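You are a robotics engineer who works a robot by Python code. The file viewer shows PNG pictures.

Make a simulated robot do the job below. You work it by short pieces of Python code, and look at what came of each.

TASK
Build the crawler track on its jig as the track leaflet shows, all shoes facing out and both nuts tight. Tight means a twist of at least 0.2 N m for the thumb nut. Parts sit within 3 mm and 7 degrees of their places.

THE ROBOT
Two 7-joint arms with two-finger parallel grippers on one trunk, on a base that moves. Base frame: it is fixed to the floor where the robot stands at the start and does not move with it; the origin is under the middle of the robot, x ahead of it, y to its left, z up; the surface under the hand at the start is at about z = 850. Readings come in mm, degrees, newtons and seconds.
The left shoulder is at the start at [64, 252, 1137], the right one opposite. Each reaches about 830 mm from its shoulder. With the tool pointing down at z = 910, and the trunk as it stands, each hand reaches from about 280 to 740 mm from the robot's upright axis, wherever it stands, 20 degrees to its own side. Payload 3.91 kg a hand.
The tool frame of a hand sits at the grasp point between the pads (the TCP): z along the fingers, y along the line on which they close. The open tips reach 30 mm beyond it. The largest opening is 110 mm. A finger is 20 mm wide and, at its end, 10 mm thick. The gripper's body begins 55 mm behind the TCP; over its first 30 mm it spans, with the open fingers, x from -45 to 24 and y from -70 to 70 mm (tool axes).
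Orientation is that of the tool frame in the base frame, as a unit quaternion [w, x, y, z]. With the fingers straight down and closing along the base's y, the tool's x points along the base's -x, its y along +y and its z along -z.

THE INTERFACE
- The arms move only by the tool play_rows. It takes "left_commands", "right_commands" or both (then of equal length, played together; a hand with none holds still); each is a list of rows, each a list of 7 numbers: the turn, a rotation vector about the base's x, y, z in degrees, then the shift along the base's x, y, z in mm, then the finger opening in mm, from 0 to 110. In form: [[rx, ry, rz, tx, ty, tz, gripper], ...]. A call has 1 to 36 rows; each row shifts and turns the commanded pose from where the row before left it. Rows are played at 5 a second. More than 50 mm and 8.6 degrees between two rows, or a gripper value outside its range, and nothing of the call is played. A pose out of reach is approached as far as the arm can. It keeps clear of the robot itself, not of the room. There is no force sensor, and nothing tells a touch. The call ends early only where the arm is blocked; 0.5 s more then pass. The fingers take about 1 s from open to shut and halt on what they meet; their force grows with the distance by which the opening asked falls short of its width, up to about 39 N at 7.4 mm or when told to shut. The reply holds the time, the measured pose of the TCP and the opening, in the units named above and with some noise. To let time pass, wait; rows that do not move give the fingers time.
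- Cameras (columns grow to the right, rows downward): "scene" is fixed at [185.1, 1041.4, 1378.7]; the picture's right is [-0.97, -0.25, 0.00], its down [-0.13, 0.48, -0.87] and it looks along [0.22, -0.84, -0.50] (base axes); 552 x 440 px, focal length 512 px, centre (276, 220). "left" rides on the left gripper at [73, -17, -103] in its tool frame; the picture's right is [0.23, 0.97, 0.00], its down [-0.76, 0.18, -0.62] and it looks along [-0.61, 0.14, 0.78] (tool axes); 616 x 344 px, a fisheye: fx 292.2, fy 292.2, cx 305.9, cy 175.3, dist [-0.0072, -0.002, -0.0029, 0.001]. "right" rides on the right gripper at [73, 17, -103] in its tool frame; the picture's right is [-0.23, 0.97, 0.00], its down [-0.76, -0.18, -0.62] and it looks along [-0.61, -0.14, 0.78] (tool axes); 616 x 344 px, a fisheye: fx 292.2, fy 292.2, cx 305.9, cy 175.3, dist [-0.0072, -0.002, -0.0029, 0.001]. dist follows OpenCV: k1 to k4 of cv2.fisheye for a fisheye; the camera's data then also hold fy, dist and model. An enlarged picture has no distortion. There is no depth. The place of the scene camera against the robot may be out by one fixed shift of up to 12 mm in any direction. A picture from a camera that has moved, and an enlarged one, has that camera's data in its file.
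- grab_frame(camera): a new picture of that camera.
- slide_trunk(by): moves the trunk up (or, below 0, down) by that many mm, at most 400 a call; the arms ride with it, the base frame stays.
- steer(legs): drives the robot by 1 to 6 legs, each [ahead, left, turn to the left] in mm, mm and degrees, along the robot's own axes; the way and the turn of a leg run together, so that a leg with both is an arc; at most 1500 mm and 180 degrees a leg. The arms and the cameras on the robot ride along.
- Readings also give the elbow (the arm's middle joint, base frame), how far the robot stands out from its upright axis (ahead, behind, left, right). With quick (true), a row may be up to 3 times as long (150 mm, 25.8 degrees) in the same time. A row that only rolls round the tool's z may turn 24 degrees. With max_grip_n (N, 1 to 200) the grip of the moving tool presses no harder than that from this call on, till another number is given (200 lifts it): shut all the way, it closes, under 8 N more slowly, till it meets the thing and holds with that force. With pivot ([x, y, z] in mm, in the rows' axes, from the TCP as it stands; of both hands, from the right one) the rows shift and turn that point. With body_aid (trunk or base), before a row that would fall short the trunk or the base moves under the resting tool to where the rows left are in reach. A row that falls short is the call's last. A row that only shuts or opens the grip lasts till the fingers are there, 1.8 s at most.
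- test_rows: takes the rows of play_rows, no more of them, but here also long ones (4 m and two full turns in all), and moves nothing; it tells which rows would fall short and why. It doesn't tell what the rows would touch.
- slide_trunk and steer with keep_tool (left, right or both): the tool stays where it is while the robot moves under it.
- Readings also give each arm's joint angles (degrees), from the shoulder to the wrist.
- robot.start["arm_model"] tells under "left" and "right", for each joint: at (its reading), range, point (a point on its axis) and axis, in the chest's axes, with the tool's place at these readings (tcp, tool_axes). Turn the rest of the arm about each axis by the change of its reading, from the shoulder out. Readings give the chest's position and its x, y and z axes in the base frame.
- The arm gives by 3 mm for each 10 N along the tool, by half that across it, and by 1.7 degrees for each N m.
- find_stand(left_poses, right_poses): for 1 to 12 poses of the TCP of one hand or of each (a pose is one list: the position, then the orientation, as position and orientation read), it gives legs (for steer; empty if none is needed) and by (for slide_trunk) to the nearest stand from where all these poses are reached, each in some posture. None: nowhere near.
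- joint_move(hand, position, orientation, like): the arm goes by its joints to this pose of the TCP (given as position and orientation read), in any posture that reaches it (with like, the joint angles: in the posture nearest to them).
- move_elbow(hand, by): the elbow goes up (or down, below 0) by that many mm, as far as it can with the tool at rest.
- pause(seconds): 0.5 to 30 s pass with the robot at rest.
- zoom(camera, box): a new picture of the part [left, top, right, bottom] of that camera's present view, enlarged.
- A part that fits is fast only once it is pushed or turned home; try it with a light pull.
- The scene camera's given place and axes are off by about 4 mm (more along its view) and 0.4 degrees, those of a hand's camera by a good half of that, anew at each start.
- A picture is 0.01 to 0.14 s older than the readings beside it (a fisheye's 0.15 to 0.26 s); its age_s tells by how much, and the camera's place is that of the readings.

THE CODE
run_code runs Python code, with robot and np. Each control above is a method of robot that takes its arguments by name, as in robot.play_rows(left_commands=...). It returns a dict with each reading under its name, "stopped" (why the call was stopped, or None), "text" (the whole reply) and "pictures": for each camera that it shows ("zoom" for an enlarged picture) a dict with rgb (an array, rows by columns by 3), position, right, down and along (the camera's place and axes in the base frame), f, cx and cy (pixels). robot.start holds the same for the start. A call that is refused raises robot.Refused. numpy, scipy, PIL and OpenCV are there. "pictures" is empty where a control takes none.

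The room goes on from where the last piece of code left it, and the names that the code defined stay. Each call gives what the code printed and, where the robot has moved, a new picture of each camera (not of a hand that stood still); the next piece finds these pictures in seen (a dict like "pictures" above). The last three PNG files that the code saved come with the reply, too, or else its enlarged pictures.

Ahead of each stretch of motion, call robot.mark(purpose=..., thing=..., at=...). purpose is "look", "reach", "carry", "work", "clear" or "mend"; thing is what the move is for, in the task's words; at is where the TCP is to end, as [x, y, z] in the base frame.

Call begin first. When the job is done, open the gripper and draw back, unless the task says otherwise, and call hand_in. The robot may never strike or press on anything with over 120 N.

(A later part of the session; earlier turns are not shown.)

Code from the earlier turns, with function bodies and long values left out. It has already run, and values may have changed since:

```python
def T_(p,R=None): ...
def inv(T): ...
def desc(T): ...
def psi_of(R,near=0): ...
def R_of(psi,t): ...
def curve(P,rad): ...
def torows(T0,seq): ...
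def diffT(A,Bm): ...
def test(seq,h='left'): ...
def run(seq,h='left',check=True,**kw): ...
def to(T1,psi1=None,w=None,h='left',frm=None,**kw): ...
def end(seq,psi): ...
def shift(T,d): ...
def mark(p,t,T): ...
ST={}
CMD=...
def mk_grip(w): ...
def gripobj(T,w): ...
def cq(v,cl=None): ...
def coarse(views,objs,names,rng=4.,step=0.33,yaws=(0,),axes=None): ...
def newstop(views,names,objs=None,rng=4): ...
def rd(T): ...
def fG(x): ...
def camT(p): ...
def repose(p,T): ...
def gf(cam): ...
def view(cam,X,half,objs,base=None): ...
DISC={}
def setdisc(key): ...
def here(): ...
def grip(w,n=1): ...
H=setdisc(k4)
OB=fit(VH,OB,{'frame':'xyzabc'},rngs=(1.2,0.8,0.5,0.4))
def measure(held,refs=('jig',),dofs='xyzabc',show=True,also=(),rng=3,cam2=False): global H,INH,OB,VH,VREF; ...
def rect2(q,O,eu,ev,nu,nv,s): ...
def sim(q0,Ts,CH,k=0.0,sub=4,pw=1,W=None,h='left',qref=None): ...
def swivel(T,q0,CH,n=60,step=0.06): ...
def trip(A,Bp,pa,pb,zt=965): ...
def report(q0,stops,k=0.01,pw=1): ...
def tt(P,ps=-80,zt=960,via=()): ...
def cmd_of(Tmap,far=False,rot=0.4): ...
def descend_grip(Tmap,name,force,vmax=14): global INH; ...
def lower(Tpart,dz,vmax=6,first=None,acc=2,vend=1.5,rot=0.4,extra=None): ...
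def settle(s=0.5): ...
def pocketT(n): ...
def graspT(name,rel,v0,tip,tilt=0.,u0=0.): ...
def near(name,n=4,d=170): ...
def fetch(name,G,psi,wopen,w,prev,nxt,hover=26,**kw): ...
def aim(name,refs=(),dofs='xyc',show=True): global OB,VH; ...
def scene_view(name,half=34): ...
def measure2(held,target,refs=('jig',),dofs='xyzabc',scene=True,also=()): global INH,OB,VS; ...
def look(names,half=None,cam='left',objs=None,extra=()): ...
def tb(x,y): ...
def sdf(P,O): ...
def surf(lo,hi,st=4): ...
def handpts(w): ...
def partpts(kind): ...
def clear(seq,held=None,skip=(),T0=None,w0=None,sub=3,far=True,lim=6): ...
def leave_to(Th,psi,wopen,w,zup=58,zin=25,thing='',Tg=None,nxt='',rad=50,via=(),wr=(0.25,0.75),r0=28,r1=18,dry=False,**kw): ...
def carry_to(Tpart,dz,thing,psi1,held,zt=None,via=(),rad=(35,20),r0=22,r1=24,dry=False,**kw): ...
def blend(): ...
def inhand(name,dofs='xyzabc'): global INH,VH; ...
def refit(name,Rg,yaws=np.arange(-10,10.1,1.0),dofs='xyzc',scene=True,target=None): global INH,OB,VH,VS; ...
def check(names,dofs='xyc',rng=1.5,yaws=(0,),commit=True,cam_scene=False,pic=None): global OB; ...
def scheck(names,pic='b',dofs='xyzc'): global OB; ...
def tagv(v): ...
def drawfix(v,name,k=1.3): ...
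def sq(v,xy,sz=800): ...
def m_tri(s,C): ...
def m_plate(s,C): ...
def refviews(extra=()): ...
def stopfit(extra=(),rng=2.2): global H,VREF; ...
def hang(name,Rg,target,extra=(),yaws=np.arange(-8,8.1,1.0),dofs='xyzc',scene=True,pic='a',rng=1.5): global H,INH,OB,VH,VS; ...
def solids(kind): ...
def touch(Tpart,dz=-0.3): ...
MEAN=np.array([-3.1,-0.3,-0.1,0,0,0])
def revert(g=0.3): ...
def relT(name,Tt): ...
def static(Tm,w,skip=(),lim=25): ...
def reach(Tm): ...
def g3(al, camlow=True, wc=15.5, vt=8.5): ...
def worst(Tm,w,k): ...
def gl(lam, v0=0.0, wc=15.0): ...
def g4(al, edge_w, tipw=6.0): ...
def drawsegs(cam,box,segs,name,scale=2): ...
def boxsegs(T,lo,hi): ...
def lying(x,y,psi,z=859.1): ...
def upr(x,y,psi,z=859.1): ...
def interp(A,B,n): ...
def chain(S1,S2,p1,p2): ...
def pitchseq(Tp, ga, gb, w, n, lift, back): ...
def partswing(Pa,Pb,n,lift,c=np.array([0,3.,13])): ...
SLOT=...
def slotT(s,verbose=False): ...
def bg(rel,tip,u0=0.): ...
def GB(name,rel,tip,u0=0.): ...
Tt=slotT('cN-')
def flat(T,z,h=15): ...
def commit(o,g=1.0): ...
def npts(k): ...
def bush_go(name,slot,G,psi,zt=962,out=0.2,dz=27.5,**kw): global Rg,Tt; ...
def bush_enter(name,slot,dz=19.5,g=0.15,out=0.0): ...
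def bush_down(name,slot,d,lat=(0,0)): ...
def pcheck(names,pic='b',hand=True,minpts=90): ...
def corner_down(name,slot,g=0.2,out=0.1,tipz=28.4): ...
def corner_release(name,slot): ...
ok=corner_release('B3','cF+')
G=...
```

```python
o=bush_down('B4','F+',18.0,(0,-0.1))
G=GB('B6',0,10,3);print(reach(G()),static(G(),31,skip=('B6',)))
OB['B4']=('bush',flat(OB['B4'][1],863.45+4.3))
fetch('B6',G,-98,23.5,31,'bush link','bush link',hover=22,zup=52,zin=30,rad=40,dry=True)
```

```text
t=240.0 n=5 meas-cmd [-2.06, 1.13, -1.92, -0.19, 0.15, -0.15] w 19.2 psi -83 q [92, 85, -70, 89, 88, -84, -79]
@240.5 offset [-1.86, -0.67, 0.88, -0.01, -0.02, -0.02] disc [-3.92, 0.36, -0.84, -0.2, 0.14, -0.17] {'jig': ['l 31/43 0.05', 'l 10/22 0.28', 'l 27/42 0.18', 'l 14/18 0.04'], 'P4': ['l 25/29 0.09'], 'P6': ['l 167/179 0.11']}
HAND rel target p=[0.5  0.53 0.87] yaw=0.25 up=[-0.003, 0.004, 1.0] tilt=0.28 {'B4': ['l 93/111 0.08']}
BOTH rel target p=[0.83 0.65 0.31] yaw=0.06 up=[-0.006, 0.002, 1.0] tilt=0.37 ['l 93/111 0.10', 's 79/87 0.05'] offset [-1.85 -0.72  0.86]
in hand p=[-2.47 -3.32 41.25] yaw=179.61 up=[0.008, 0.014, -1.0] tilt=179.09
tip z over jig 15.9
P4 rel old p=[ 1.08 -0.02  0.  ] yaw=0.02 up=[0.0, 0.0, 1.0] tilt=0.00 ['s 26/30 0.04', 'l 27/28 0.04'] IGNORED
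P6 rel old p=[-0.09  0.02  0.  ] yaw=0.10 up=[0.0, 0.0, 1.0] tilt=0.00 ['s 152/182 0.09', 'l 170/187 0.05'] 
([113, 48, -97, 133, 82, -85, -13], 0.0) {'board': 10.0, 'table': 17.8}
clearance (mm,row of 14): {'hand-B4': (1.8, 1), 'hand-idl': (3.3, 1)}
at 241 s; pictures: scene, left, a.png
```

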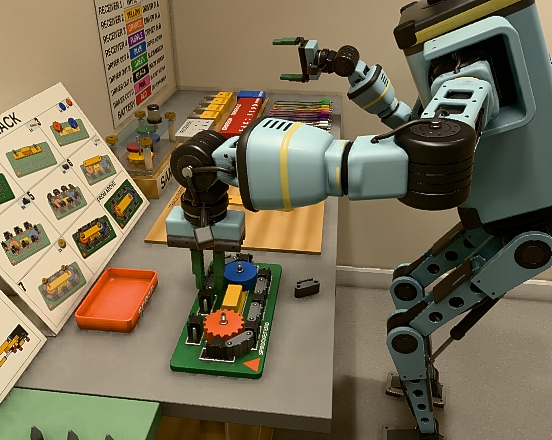

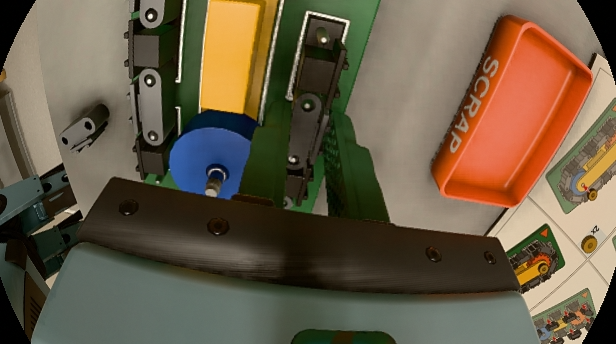

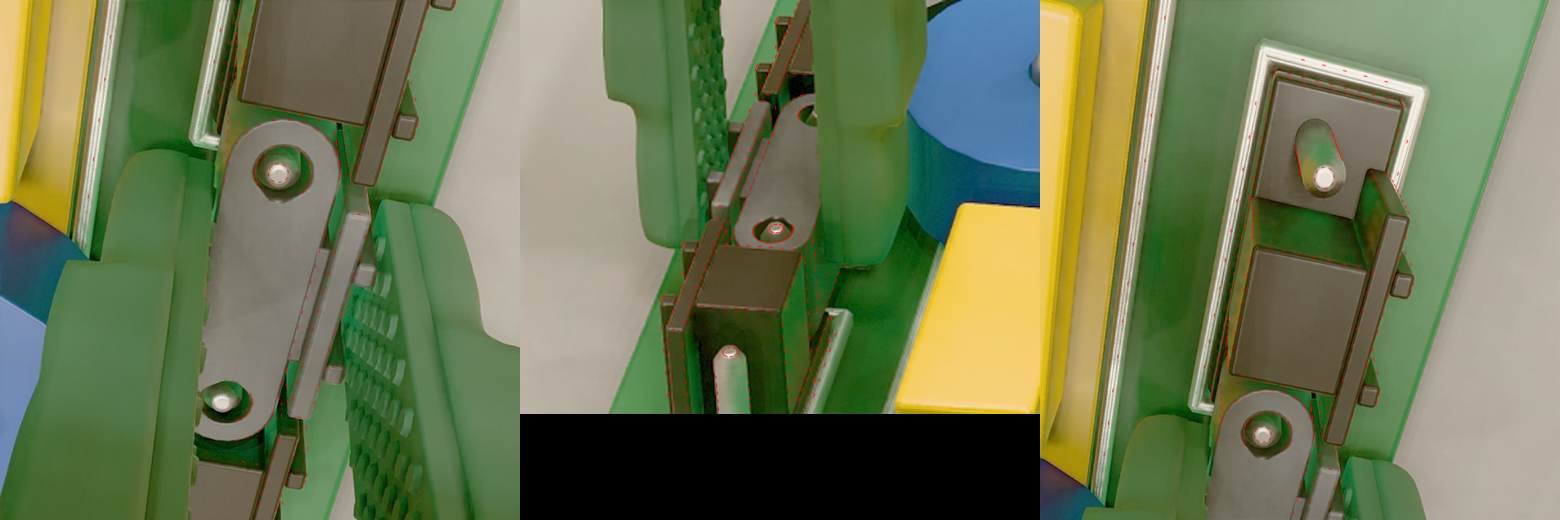

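```python
OB['P4']=('pin',OB['P4'][1]@T_([0.8,0,0],np.eye(3)))
fetch('B6',G,-98,23.5,31,'bush link','bush link',hover=22,zup=52,zin=30,rad=40);settle()
aim('B6');print(desc(inv(OB['B6'][1])@H))
o=pcheck(['B4','P4','P6','P1','B3','P2'],hand=False,pic='c',minpts=70);commit(o,0.5)
```

```text
clearance (mm,row of 14): {'hand-B4': (1.8, 1), 'hand-idl': (3.3, 1)}
t=241.2 n=1 meas-cmd [-2.06, 0.93, -1.62, 0.14, 0.01, 0.34] w 24.1 psi -83 q [92, 85, -70, 90, 87, -84, -78]
t=244.6 n=14 meas-cmd [-4.12, -0.83, -1.89, 0.31, -0.18, -0.07] w 31.1 psi -98 q [100, 48, -78, 135, 82, -98, -13]
@245.1 offset [-1.33, 1.29, 0.52, -0.0, -0.0, 0.0] {'B6': ['l 161/182 0.08']}
disc [-5.45, 0.56, -1.17, 0.31, -0.19, -0.14]
B6 p=[370.07  27.06 859.09] yaw=-98.08 up=[0.0, 0.0, 1.0] tilt=0.00 | l 163/182 0.07
moved by [-0.   -0.01  0.    0.    0.   -0.04]
p=[ 3.32  1.98 61.53] yaw=179.90 up=[-0.006, 0.002, -1.0] tilt=179.64
B4 rel old p=[-0.38  0.03  0.  ] yaw=-0.01 up=[0.0, 0.0, 1.0] tilt=0.00 ['s 117/131 0.04'] 
P4 rel old p=[-0.69 -0.03  0.  ] yaw=-0.20 up=[0.0, 0.0, 1.0] tilt=0.00 ['s 97/115 0.07'] 
P6 rel old p=[-0.25  0.11  0.  ] yaw=-0.13 up=[0.0, 0.0, 1.0] tilt=0.00 ['s 151/182 0.11'] 
P1 rel old p=[-0.02 -0.05  0.  ] yaw=-0.08 up=[0.0, 0.0, 1.0] tilt=0.00 ['s 144/181 0.10'] 
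B3 rel old p=[0.45 0.45 0.  ] yaw=0.13 up=[0.0, 0.0, 1.0] tilt=0.00 ['s 103/107 0.04'] 
P2 rel old p=[0.18 0.59 0.  ] yaw=-1.20 up=[0.0, 0.0, 1.0] tilt=0.00 ['s 68/93 0.11'] IGNORED
at 245 s; pictures: scene, left, a.png, c.png
```

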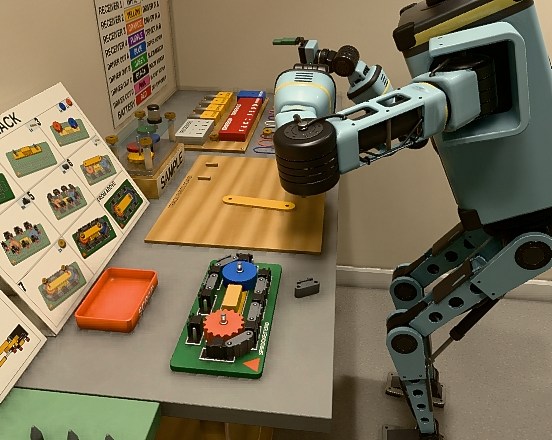

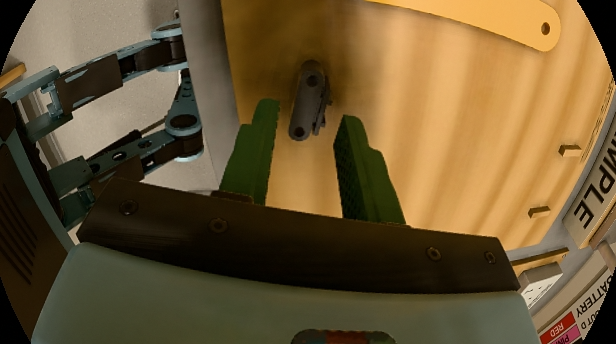

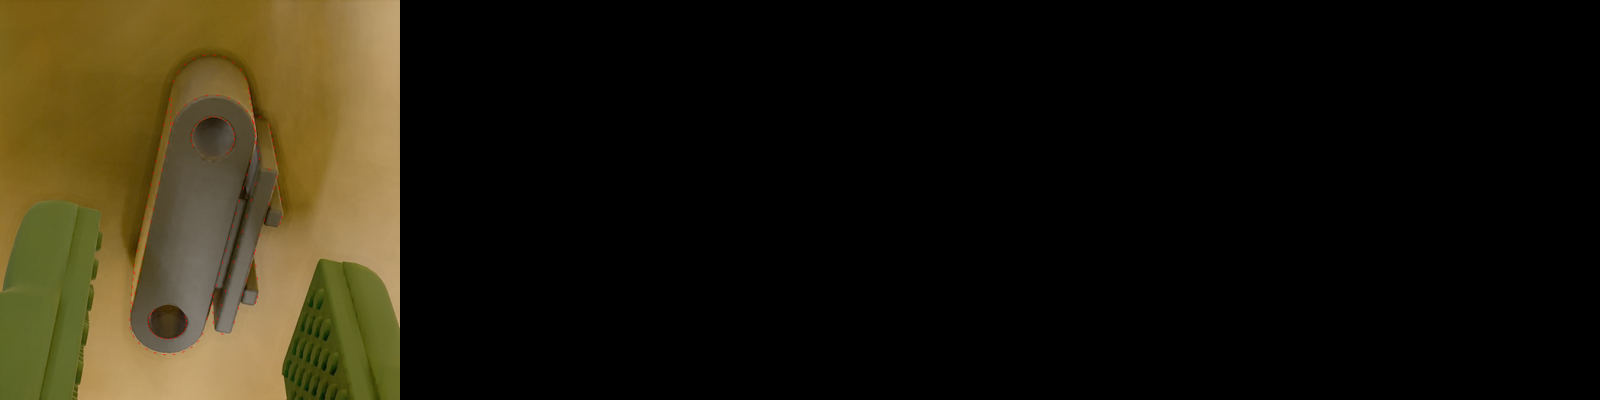

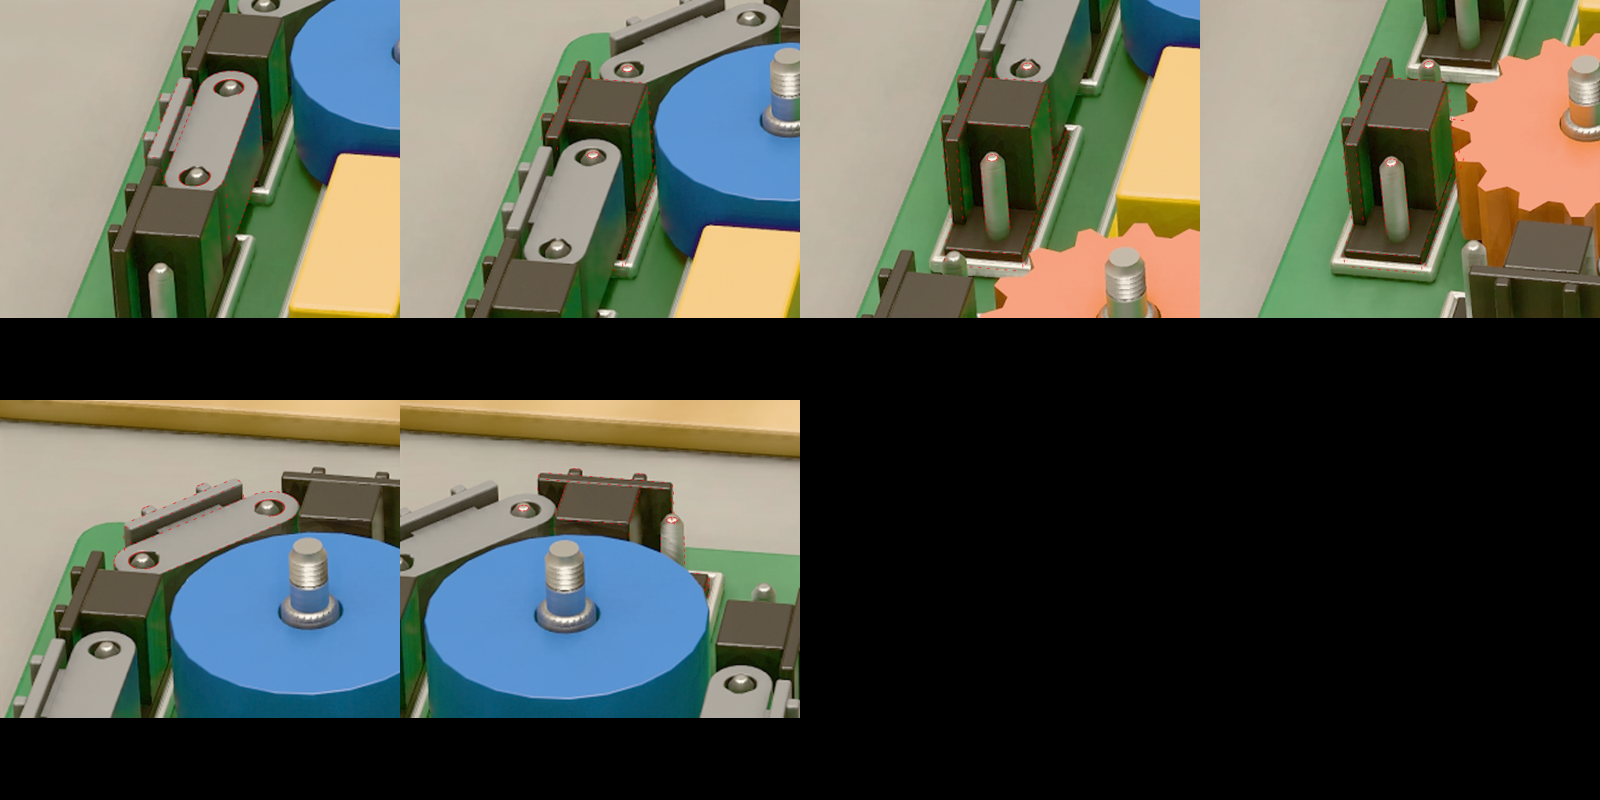

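```python
bush_go('B6','F-',G,-82.8,zt=966,r1=50,out=0.0)
```

```text
t=247.3 n=5 meas-cmd [-3.51, 1.77, -2.67, 0.04, -0.15, 0.0] w 19.2 psi -98 q [98, 48, -79, 134, 78, -96, -14]
width 19.2
in hand p=[ 2.14 -3.33 39.74] yaw=-179.80 up=[-0.002, 0.004, -1.0] tilt=179.72 | change [-0.86 -0.03 -0.26  0.26  0.11  0.2 ] {'B6': ['l 127/135 0.08']}
clearance (mm,row of 15): {'part-P1': (4.9, 15), 'part-P6': (5.1, 15)}
t=251.0 n=16 meas-cmd [-2.01, -0.35, -0.81, 0.16, 0.19, 0.04] w 19.2 psi -82 q [94, 85, -68, 79, 88, -89, -89]
@251.5 offset [-1.94, 0.7, 1.03, 0.02, -0.0, 0.05] disc [-4.16, 0.85, 0.02, 0.01, 0.18, 0.09] {'jig': ['l 40/50 0.15', 'l 14/18 0.19', 'l 39/47 0.13', 'l 25/30 0.16'], 'P6': ['l 12/12 0.12'], 'P1': ['l 173/198 0.08']}
HAND rel target p=[-0.32 -0.25 28.33] yaw=0.30 up=[0.002, 0.005, 1.0] tilt=0.29 {'B6': ['l 130/138 0.07']}
BOTH rel target p=[-0.11 -0.21 27.88] yaw=0.36 up=[0.001, 0.004, 1.0] tilt=0.21 ['l 129/137 0.08', 's 113/121 0.05'] offset [-1.97  0.68  1.  ]
in hand p=[ 2.08 -3.36 40.06] yaw=179.91 up=[-0.002, 0.005, -1.0] tilt=179.69
P6 rel old p=[-0.04 -0.06  0.  ] yaw=-0.30 up=[0.0, 0.0, 1.0] tilt=0.00 ['s 60/62 0.06', 'l 15/15 0.09'] IGNORED
P1 rel old p=[0.08 0.04 0.  ] yaw=0.11 up=[0.0, 0.0, 1.0] tilt=0.00 ['s 146/181 0.13', 'l 167/194 0.07'] 
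F- span 32.33 in jig p=[-31.7   38.85   4.3 ] yaw=-0.25 up=[0.0, 0.0, 1.0] tilt=0.00
NOW rel slot p=[-0.13 -0.23 27.88] yaw=0.43 up=[0.001, 0.004, 1.0] tilt=0.21 | in hand change since grip [ 0.  -0.  -0.3]
at 251 s; pictures: scene, left, a.png, b.png
```

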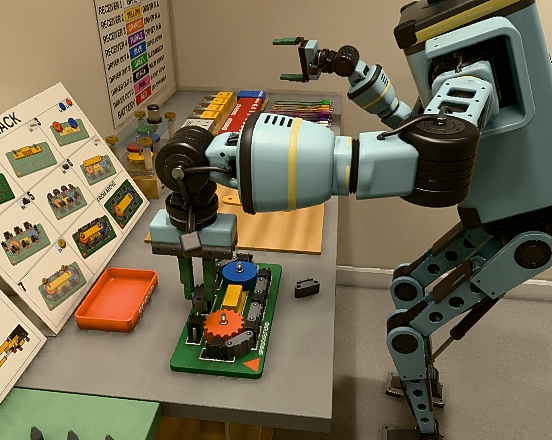

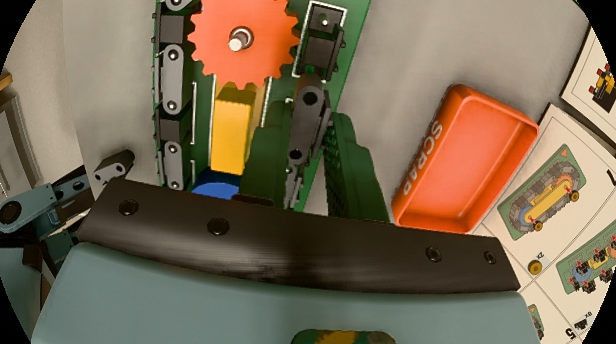

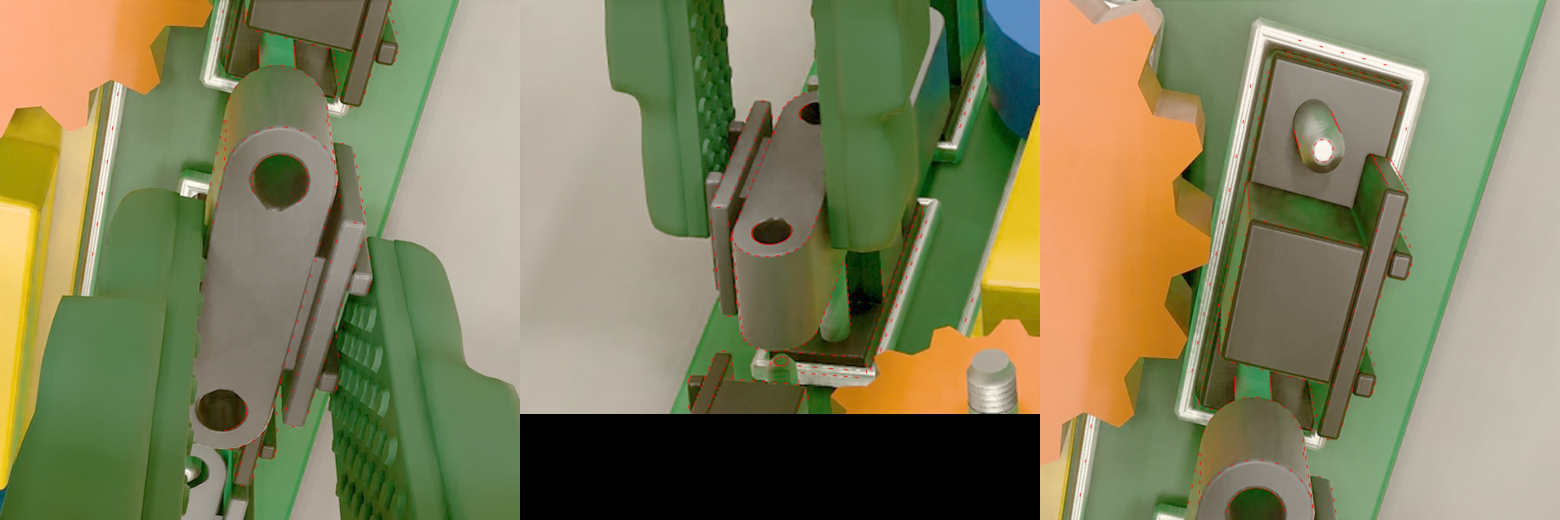

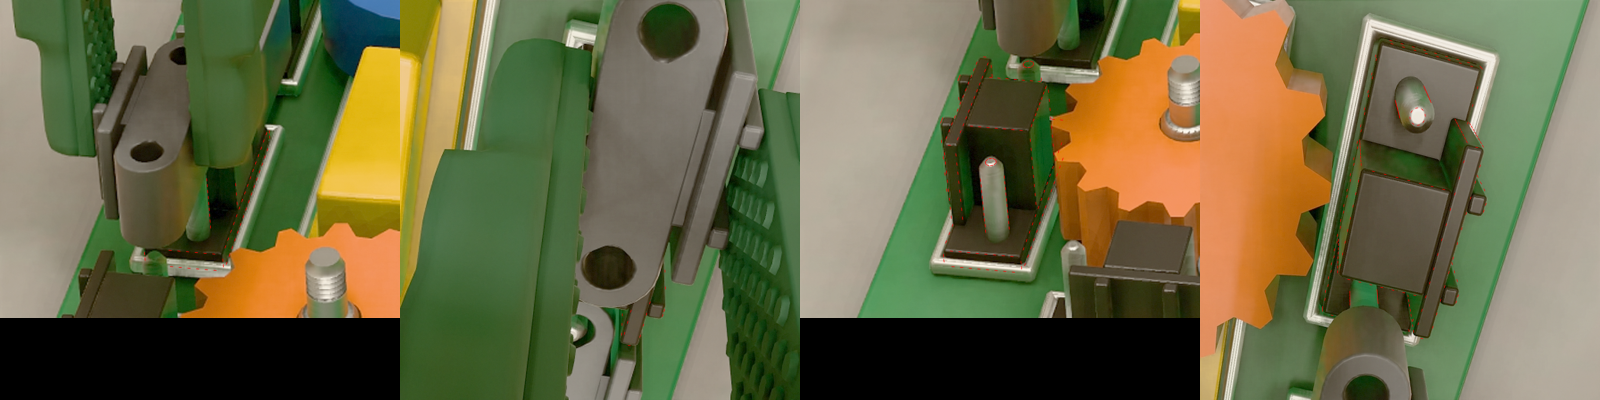

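```python
o=bush_enter('B6','F-',dz=19.0,g=0.2,out=0.0)
d=(inv(Tt)@OB['B6'][1])[:3,3];print(d)
if np.hypot(d[0],d[1])<1.1 and abs(d[2]-19)<1.6:
    o=bush_down('B6','F-',d[2]-0.9,(-0.6*d[0],-0.6*d[1]))
```

```text
t=252.5 n=4 meas-cmd [-2.68, 0.37, -2.62, 0.16, 0.14, 0.02] w 19.2 psi -83 q [93, 85, -68, 78, 88, -88, -90]
@253.0 offset [-1.25, 0.66, 1.59, 0.0, 0.0, -0.01] disc [-4.03, 0.93, -0.93, 0.08, 0.21, 0.02] {'jig': ['l 36/45 0.13', 'l 11/17 0.21', 'l 32/42 0.17', 'l 22/27 0.08'], 'P6': ['l 24/26 0.06'], 'P1': ['l 164/183 0.09']}
HAND rel target p=[-0.47 -0.11 18.63] yaw=-0.11 up=[0.003, 0.005, 1.0] tilt=0.35 {'B6': ['l 130/138 0.07']}
BOTH rel target p=[ 0.03 -0.02 17.76] yaw=-0.05 up=[-0.003, 0.008, 1.0] tilt=0.49 ['l 122/136 0.08', 's 99/112 0.05'] offset [-1.24  0.61  1.52]
in hand p=[ 1.84 -3.35 40.4 ] yaw=179.94 up=[0.003, 0.011, -1.0] tilt=179.37
tip z over jig 32.5
P6 rel old p=[ 0.04 -0.04  0.  ] yaw=-0.11 up=[0.0, 0.0, 1.0] tilt=0.00 ['s 27/27 0.08', 'l 27/27 0.07'] IGNORED
P1 rel old p=[0.21 0.03 0.  ] yaw=-0.18 up=[0.0, 0.0, 1.0] tilt=0.00 ['s 133/172 0.16', 'l 167/183 0.09'] 
[ 0.03 -0.02 17.76]
t=254.5 n=5 meas-cmd [-3.0, 0.65, -2.16, 0.08, 0.21, 0.02] w 19.2 psi -83 q [91, 85, -69, 78, 89, -85, -90]
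@255.0 offset [-1.2, -0.16, 1.57, -0.01, 0.01, -0.02] disc [-4.2, 0.59, -0.69, 0.07, 0.22, 0.0] {'jig': ['l 22/29 0.16', 'l 11/17 0.20', 'l 27/35 0.18', 'l 14/16 0.04'], 'P6': ['l 31/38 0.08'], 'P1': ['l 154/171 0.07']}
HAND rel target p=[ 0.7  -0.54  1.  ] yaw=-1.20 up=[-0.02, 0.015, 1.0] tilt=1.45 {'B6': ['l 103/118 0.09']}
BOTH rel target p=[ 0.8  -0.46  0.93] yaw=-0.70 up=[-0.019, 0.017, 1.0] tilt=1.46 ['l 104/120 0.10', 's 71/80 0.08'] offset [-1.21 -0.2   1.62]
in hand p=[ 1.36 -3.59 40.73] yaw=-179.42 up=[0.019, 0.02, -1.0] tilt=178.44
tip z over jig 16.0
P6 rel old p=[ 0.56 -0.04  0.  ] yaw=-0.17 up=[0.0, 0.0, 1.0] tilt=0.00 ['s 29/30 0.04', 'l 33/34 0.06'] IGNORED
P1 rel old p=[0.06 0.01 0.  ] yaw=-0.01 up=[0.0, 0.0, 1.0] tilt=0.00 ['s 138/178 0.13', 'l 167/181 0.07']
at 255 s; pictures: scene, left, a.png
```

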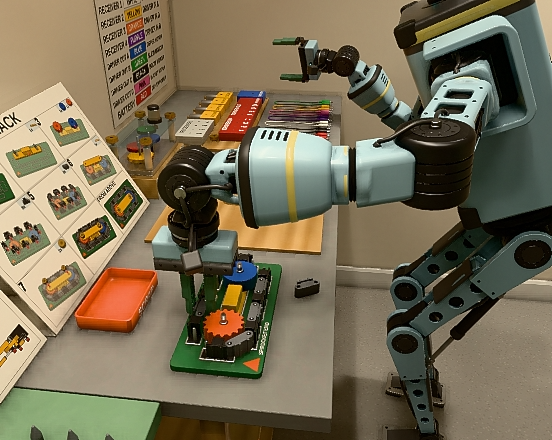

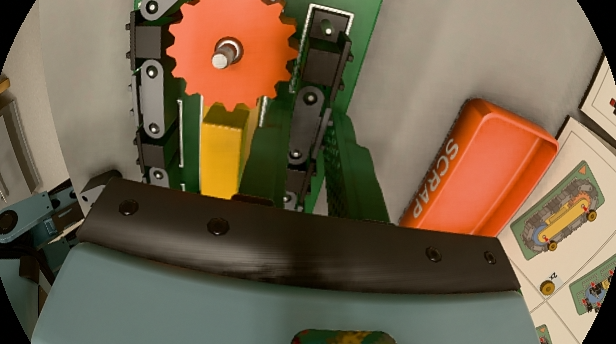

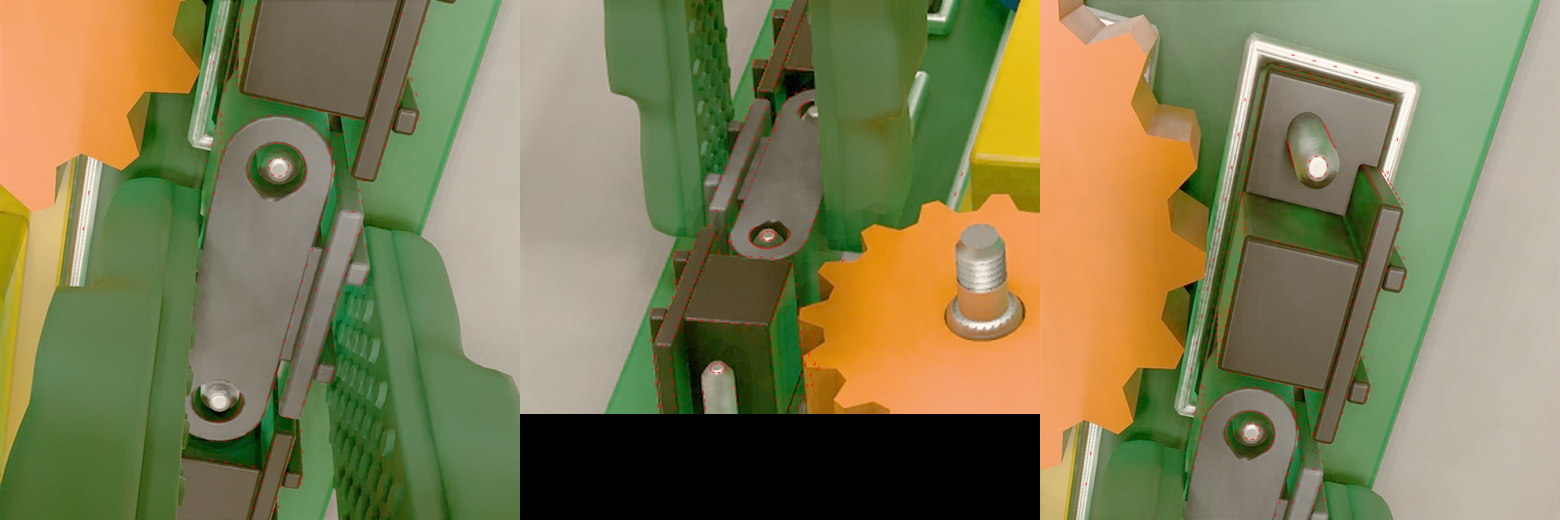

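```python
OB['B6']=('bush',slotT('F-'))
G=GB('B7',0,12);print(reach(G()),static(G(),31,skip=('B7',)))
fetch('B7',G,-43.3,23.5,33,'bush link','bush link',hover=28,zup=56,zin=30,rad=45);settle()
aim('B7',dofs='xyzabc');print(desc(inv(OB['B7'][1])@H))
o=pcheck(['B6','P6','P1','P5'],hand=False,pic='c',minpts=70);commit(o,0.5)
```

```text
([116, -2, -99, 79, 92, -88, 38], 0.0) {'table': 11.5}
clearance (mm,row of 21): {'hand-B6': (2.1, 1), 'hand-spr': (2.4, 1)}
t=255.5 n=1 meas-cmd [-3.0, 0.75, -2.26, 0.08, 0.21, 0.02] w 23.9 psi -83 q [91, 85, -69, 78, 89, -85, -90]
t=260.2 n=21 meas-cmd [-5.05, 0.49, -3.39, -0.09, -0.18, 0.19] w 33.0 psi -43 q [113, -2, -90, 80, 87, -96, 39]
@260.7 offset [0.64, 0.07, 1.0, -0.01, 0.01, -0.01] {'B7': ['l 161/183 0.08']}
disc [-4.21, 0.66, -2.39, -0.1, -0.17, 0.18]
B7 p=[ 474.02 -216.24  852.66] yaw=-43.15 up=[0.038, -0.116, 0.993] tilt=7.00 | l 171/183 0.07
moved by [ 0.15 -0.01 -0.54  0.14  0.1   0.14]
p=[-0.25  3.07 68.85] yaw=-179.94 up=[0.006, 0.0, -1.0] tilt=179.64
B6 rel old p=[ 0.67 -0.    0.  ] yaw=-0.17 up=[0.0, 0.0, 1.0] tilt=0.00 ['s 115/123 0.03'] 
P6 rel old p=[-0.25 -0.02  0.  ] yaw=0.33 up=[0.0, 0.0, 1.0] tilt=0.00 ['s 96/124 0.13'] 
P1 rel old p=[ 0.02 -0.07  0.  ] yaw=-0.14 up=[0.0, 0.0, 1.0] tilt=0.00 ['s 141/178 0.11'] 
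P5 rel old p=[-0.26  0.08  0.  ] yaw=-0.15 up=[0.0, 0.0, 1.0] tilt=0.00 ['s 141/173 0.10']
at 261 s; pictures: scene, left, a.png, c.png
```

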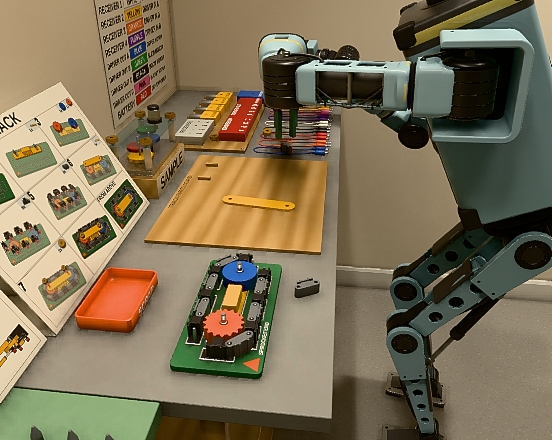

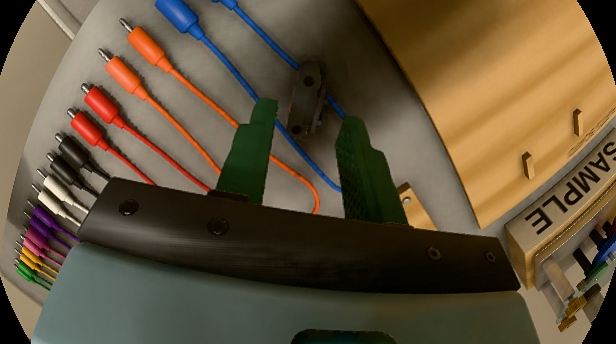

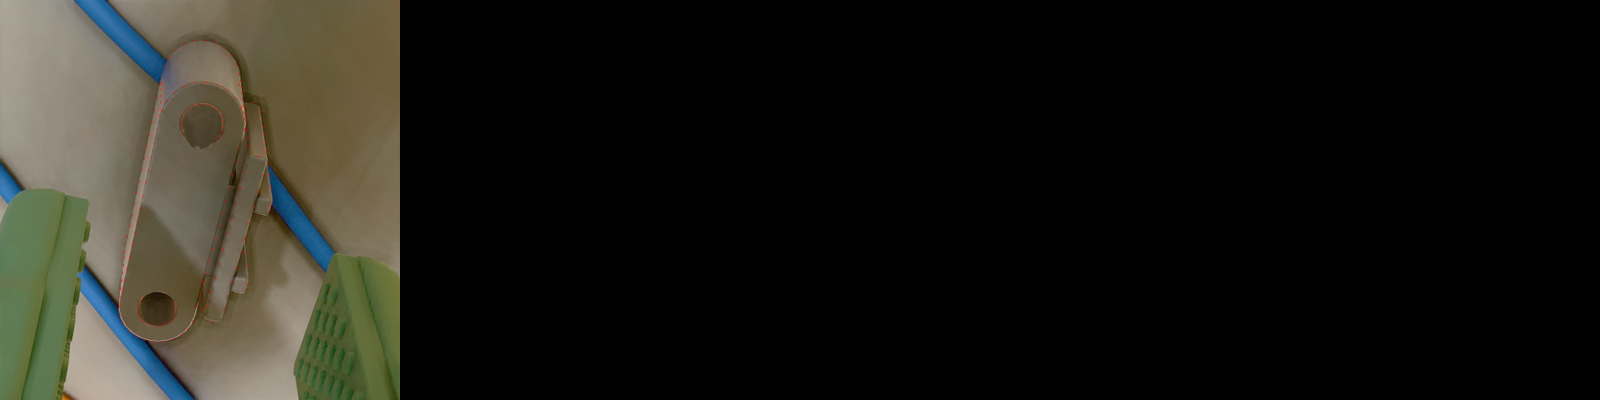

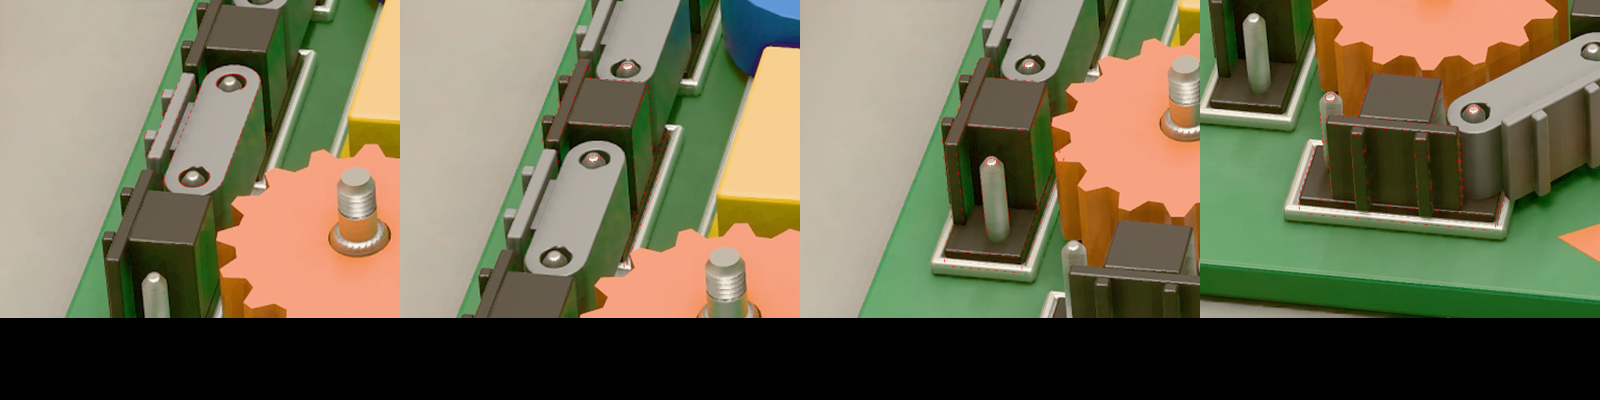

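```python
DISC['d'][2]+=0.3
bush_go('B7','cF-',G,-37.4,zt=968,r1=80,out=0.3)
```

```text
t=262.7 n=5 meas-cmd [-2.32, -0.31, -2.51, 0.17, -0.15, 0.13] w 19.2 psi -43 q [110, -2, -92, 80, 85, -94, 38]
width 19.2
in hand p=[ 1.07 -3.49 41.29] yaw=-179.90 up=[0.007, 0.011, -1.0] tilt=179.27 | change [ 1.07 -0.19 -0.71  0.62 -0.39  0.1 ] {'B7': ['l 125/135 0.07']}
clearance (mm,row of 22): {'part-P1': (5.0, 22), 'part-P5': (5.0, 22)}
t=267.7 n=23 meas-cmd [-2.56, 3.42, -2.37, -0.19, 0.24, 0.04] w 18.7 psi -37 q [102, 85, -76, 66, 88, -89, -56]
@268.2 offset [-1.48, -0.76, 1.91, 0.04, 0.02, 0.01] disc [-3.84, 2.46, -0.26, -0.14, 0.26, 0.05] {'jig': ['l 51/63 0.12', 'l 7/9 0.21', 'l 10/14 0.18', 'l 56/65 0.09'], 'tri': ['l 4/4 0.21', 'l 39/39 0.12', 'l 5/5 0.10'], 'P5': ['l 128/152 0.10']}
HAND rel target p=[-0.57  1.77 24.49] yaw=-0.05 up=[-0.005, 0.001, 1.0] tilt=0.31 {'B7': ['l 121/135 0.09']}
BOTH rel target p=[-0.67  1.81 24.52] yaw=0.07 up=[-0.005, -0.003, 1.0] tilt=0.34 ['l 123/138 0.09', 's 88/100 0.10'] offset [-1.5  -0.76  1.83]
in hand p=[ 0.78 -3.35 44.65] yaw=-179.92 up=[0.014, 0.003, -1.0] tilt=179.19
P1 rel old p=[ 0.05 -0.24  0.  ] yaw=-0.01 up=[0.0, 0.0, 1.0] tilt=0.00 ['s 22/29 0.10'] IGNORED
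P5 rel old p=[-0.13  0.06  0.  ] yaw=-0.13 up=[0.0, 0.0, 1.0] tilt=0.00 ['s 136/165 0.11', 'l 133/150 0.08'] 
cF- span 32.47 in jig p=[-91.22  27.36   4.3 ] yaw=45.58 up=[0.0, 0.0, 1.0] tilt=0.00
NOW rel slot p=[-0.63  1.84 24.52] yaw=-0.01 up=[-0.005, -0.003, 1.0] tilt=0.34 | in hand change since grip [-0.4 -0.4 -0. ]
at 268 s; pictures: scene, left, a.png, b.png
```

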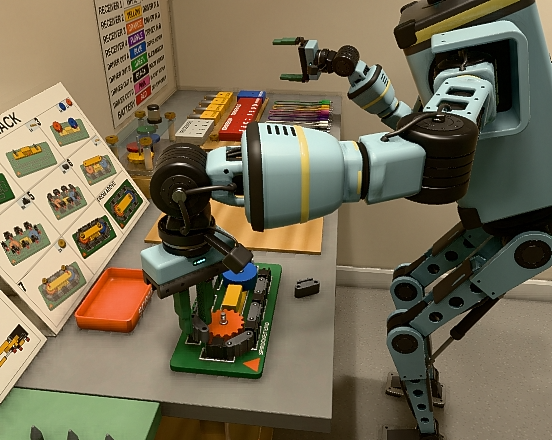

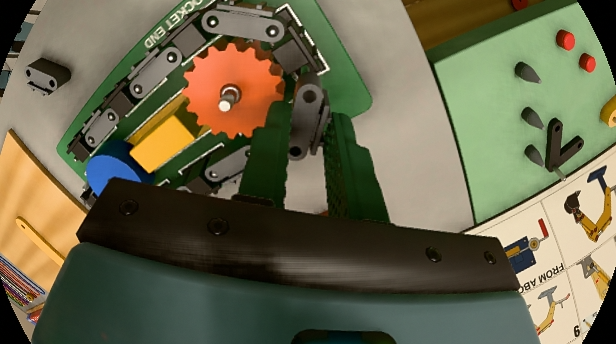

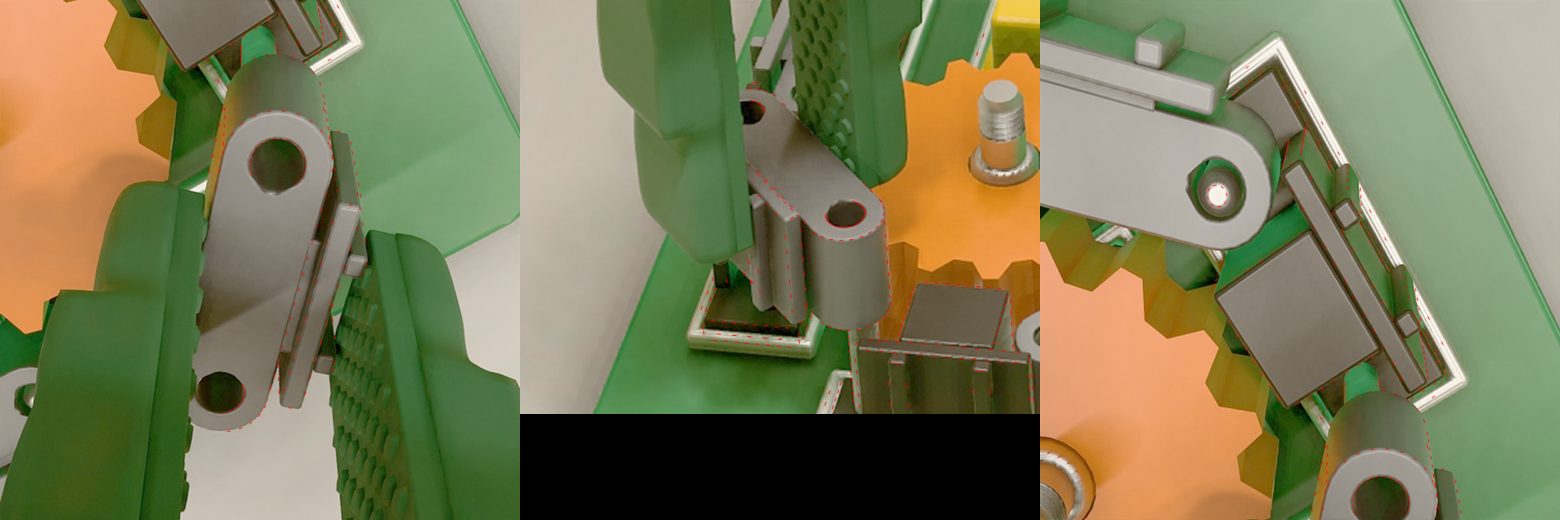

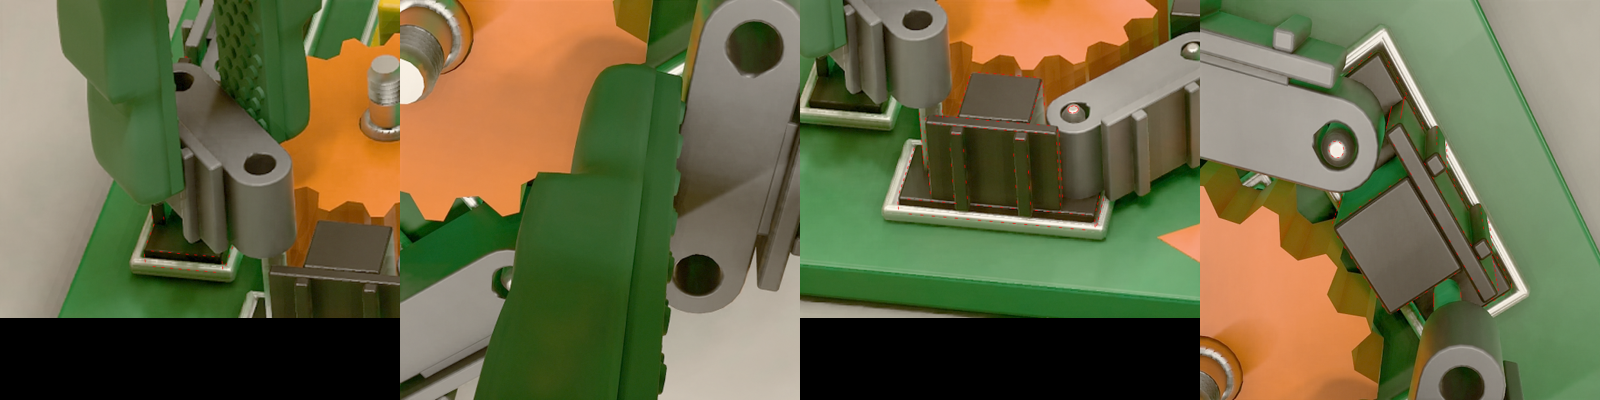

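```python
o=bush_enter('B7','cF-',dz=18.5,g=0.35,out=0.0)
d=(inv(Tt)@OB['B7'][1])[:3,3];print(d)
```

```text
t=269.1 n=3 meas-cmd [-2.94, 1.35, -0.36, -0.14, -0.25, -0.0] w 18.7 psi -37 q [101, 85, -76, 67, 89, -88, -55]
@269.6 offset [-1.02, 0.68, 0.58, 0.04, -0.01, 0.03] disc [-4.16, 2.13, 0.43, -0.09, -0.26, 0.03] {'jig': ['l 47/63 0.12', 'l 7/9 0.22', 'l 11/14 0.21', 'l 51/66 0.10'], 'tri': ['l 4/4 0.22', 'l 38/38 0.16', 'l 4/4 0.13'], 'P5': ['l 115/139 0.09']}
HAND rel target p=[-0.31  0.22 19.2 ] yaw=-0.03 up=[-0.004, -0.002, 1.0] tilt=0.25 {'B7': ['l 122/136 0.08']}
BOTH rel target p=[-0.3   0.22 19.05] yaw=-0.03 up=[-0.007, -0.002, 1.0] tilt=0.45 ['l 123/137 0.09', 's 77/96 0.11'] offset [-1.04  0.68  0.5 ]
in hand p=[ 0.74 -3.37 44.78] yaw=-179.88 up=[0.016, 0.004, -1.0] tilt=179.07
tip z over jig 38.1
P1 rel old p=[0.2  0.15 0.  ] yaw=-1.08 up=[0.0, 0.0, 1.0] tilt=0.00 ['s 18/24 0.12'] IGNORED
P5 rel old p=[-0.06  0.02  0.  ] yaw=-0.02 up=[0.0, 0.0, 1.0] tilt=0.00 ['s 132/160 0.10', 'l 119/139 0.08'] 
[-0.3   0.22 19.05]
at 270 s; pictures: scene, left, a.png
```

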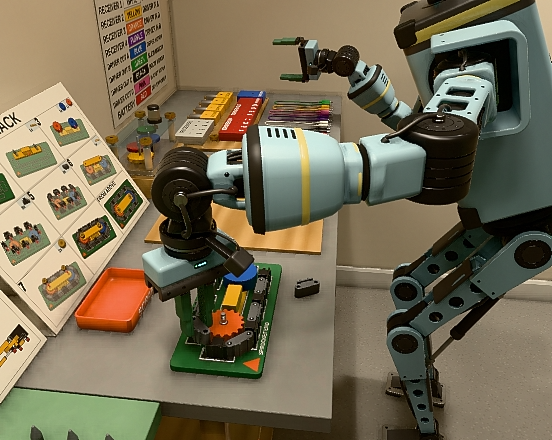

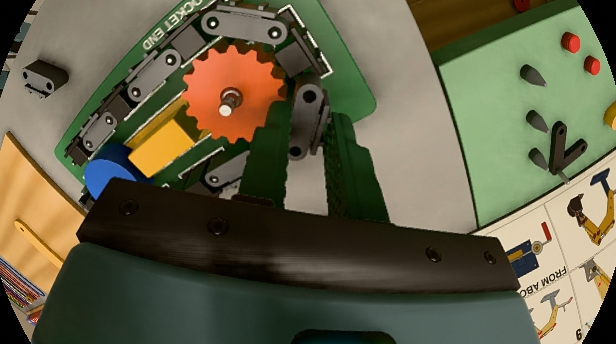

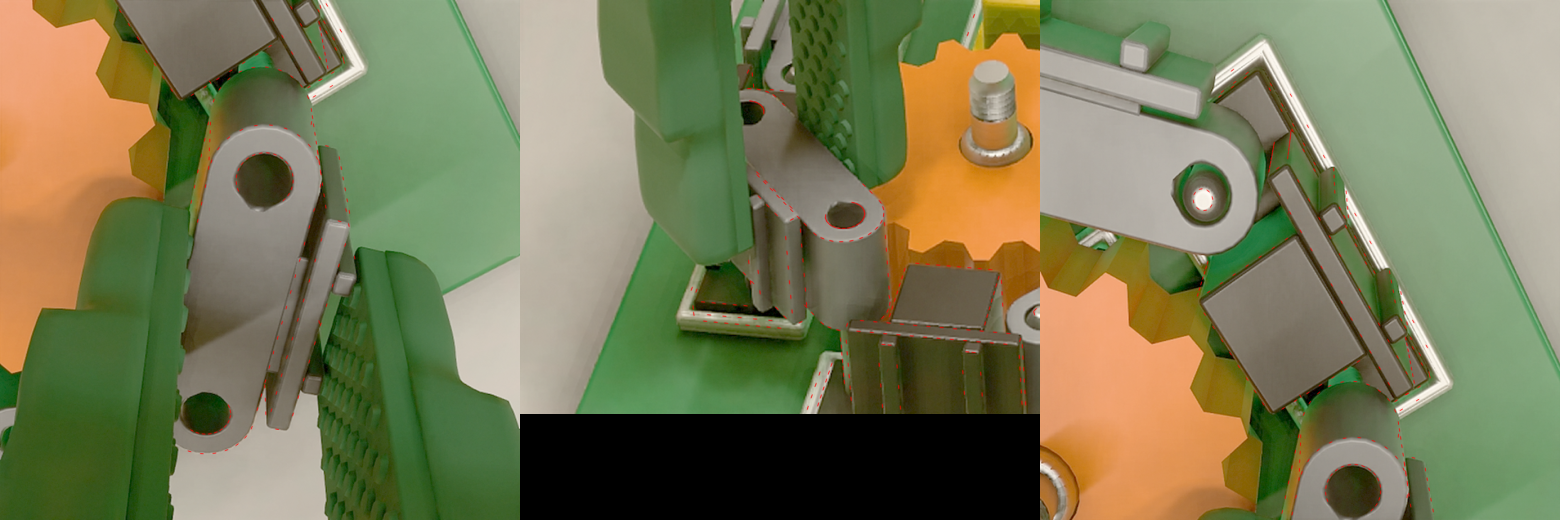

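```python
o=bush_down('B7','cF-',9.0,(0.15,-0.1))
d=(inv(Tt)@OB['B7'][1])[:3,3];print(d)
if np.hypot(d[0],d[1])<1.2 and d[2]<12.5:
    ok=corner_release('B7','cF-');print(ok)
G=GB('B8',180,12);print(reach(G()),static(G(),31,skip=('B8',)))
qs=sim(ST['q'],interp(ST['left'],shift(G(),[0,0,30]),10),ST['CH'],k=0.01,pw=3,sub=2);print(qs[-1].round(0))
```

```text
t=270.7 n=3 meas-cmd [-2.7, 1.42, -2.06, -0.14, -0.25, -0.0] w 18.7 psi -37 q [100, 85, -77, 67, 90, -86, -55]
@271.2 offset [-1.73, 0.95, 1.57, 0.02, 0.0, 0.04] disc [-4.43, 2.36, -0.59, -0.11, -0.25, 0.04] {'jig': ['l 37/47 0.11', 'l 8/9 0.21', 'l 10/12 0.19', 'l 44/54 0.06'], 'tri': ['l 1/5 0.27', 'l 24/36 0.19', 'l 7/7 0.05'], 'P1': ['l 5/6 0.04'], 'P5': ['l 106/136 0.09']}
HAND rel target p=[-0.24  0.13  8.95] yaw=0.04 up=[-0.01, 0.003, 1.0] tilt=0.61 {'B7': ['l 113/123 0.07']}
BOTH rel target p=[-0.45  0.1   9.11] yaw=0.11 up=[-0.009, 0.0, 1.0] tilt=0.52 ['l 119/126 0.08', 's 75/89 0.11'] offset [-1.76  0.94  1.46]
in hand p=[ 0.7  -3.39 44.69] yaw=-180.00 up=[0.017, 0.006, -1.0] tilt=178.95
tip z over jig 28.1
P1 rel old p=[ 0.09 -0.12  0.  ] yaw=-0.07 up=[0.0, 0.0, 1.0] tilt=0.00 ['s 8/10 0.06', 'l 5/6 0.04'] IGNORED
P5 rel old p=[-0.06  0.01  0.  ] yaw=-0.02 up=[0.0, 0.0, 1.0] tilt=0.00 ['s 122/153 0.11', 'l 115/135 0.08'] 
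[-0.45  0.1   9.11]
t=272.1 n=1 meas-cmd [-2.5, 1.32, -2.16, -0.21, 0.26, -0.11] w 26.3 psi -37 q [100, 85, -77, 66, 89, -87, -56]
@272.6 offset [-1.7, 1.0, 1.77, 0.0, -0.02, 0.08] disc [-4.2, 2.32, -0.39, -0.21, 0.24, -0.03] {'jig': ['l 43/47 0.07', 'l 8/8 0.22', 'l 11/12 0.10', 'l 44/52 0.07'], 'tri': ['l 6/6 0.17', 'l 37/37 0.08', 'l 7/7 0.02'], 'P1': ['l 33/36 0.08'], 'P5': ['l 126/147 0.09']}
B7 rel old p=[-0.09 -0.1   0.52] yaw=0.47 up=[-0.011, 0.012, 1.0] tilt=0.92 ['s 98/118 0.12', 'l 148/162 0.10'] 
P1 rel old p=[ 0.03 -0.07  0.  ] yaw=-0.50 up=[0.0, 0.0, 1.0] tilt=0.00 ['s 41/51 0.14', 'l 34/36 0.07'] IGNORED
P5 rel old p=[0.01 0.02 0.  ] yaw=-0.03 up=[0.0, 0.0, 1.0] tilt=0.00 ['s 117/156 0.14', 'l 130/147 0.07'] 
True
([81, 109, -74, 123, 90, -69, 53], 0.0) {'table': 11.9, 'jig': 24.4}
[ 95. 111. -80. 124.  90. -78.  52.]
at 273 s; pictures: scene, left, a.png, b.png
```

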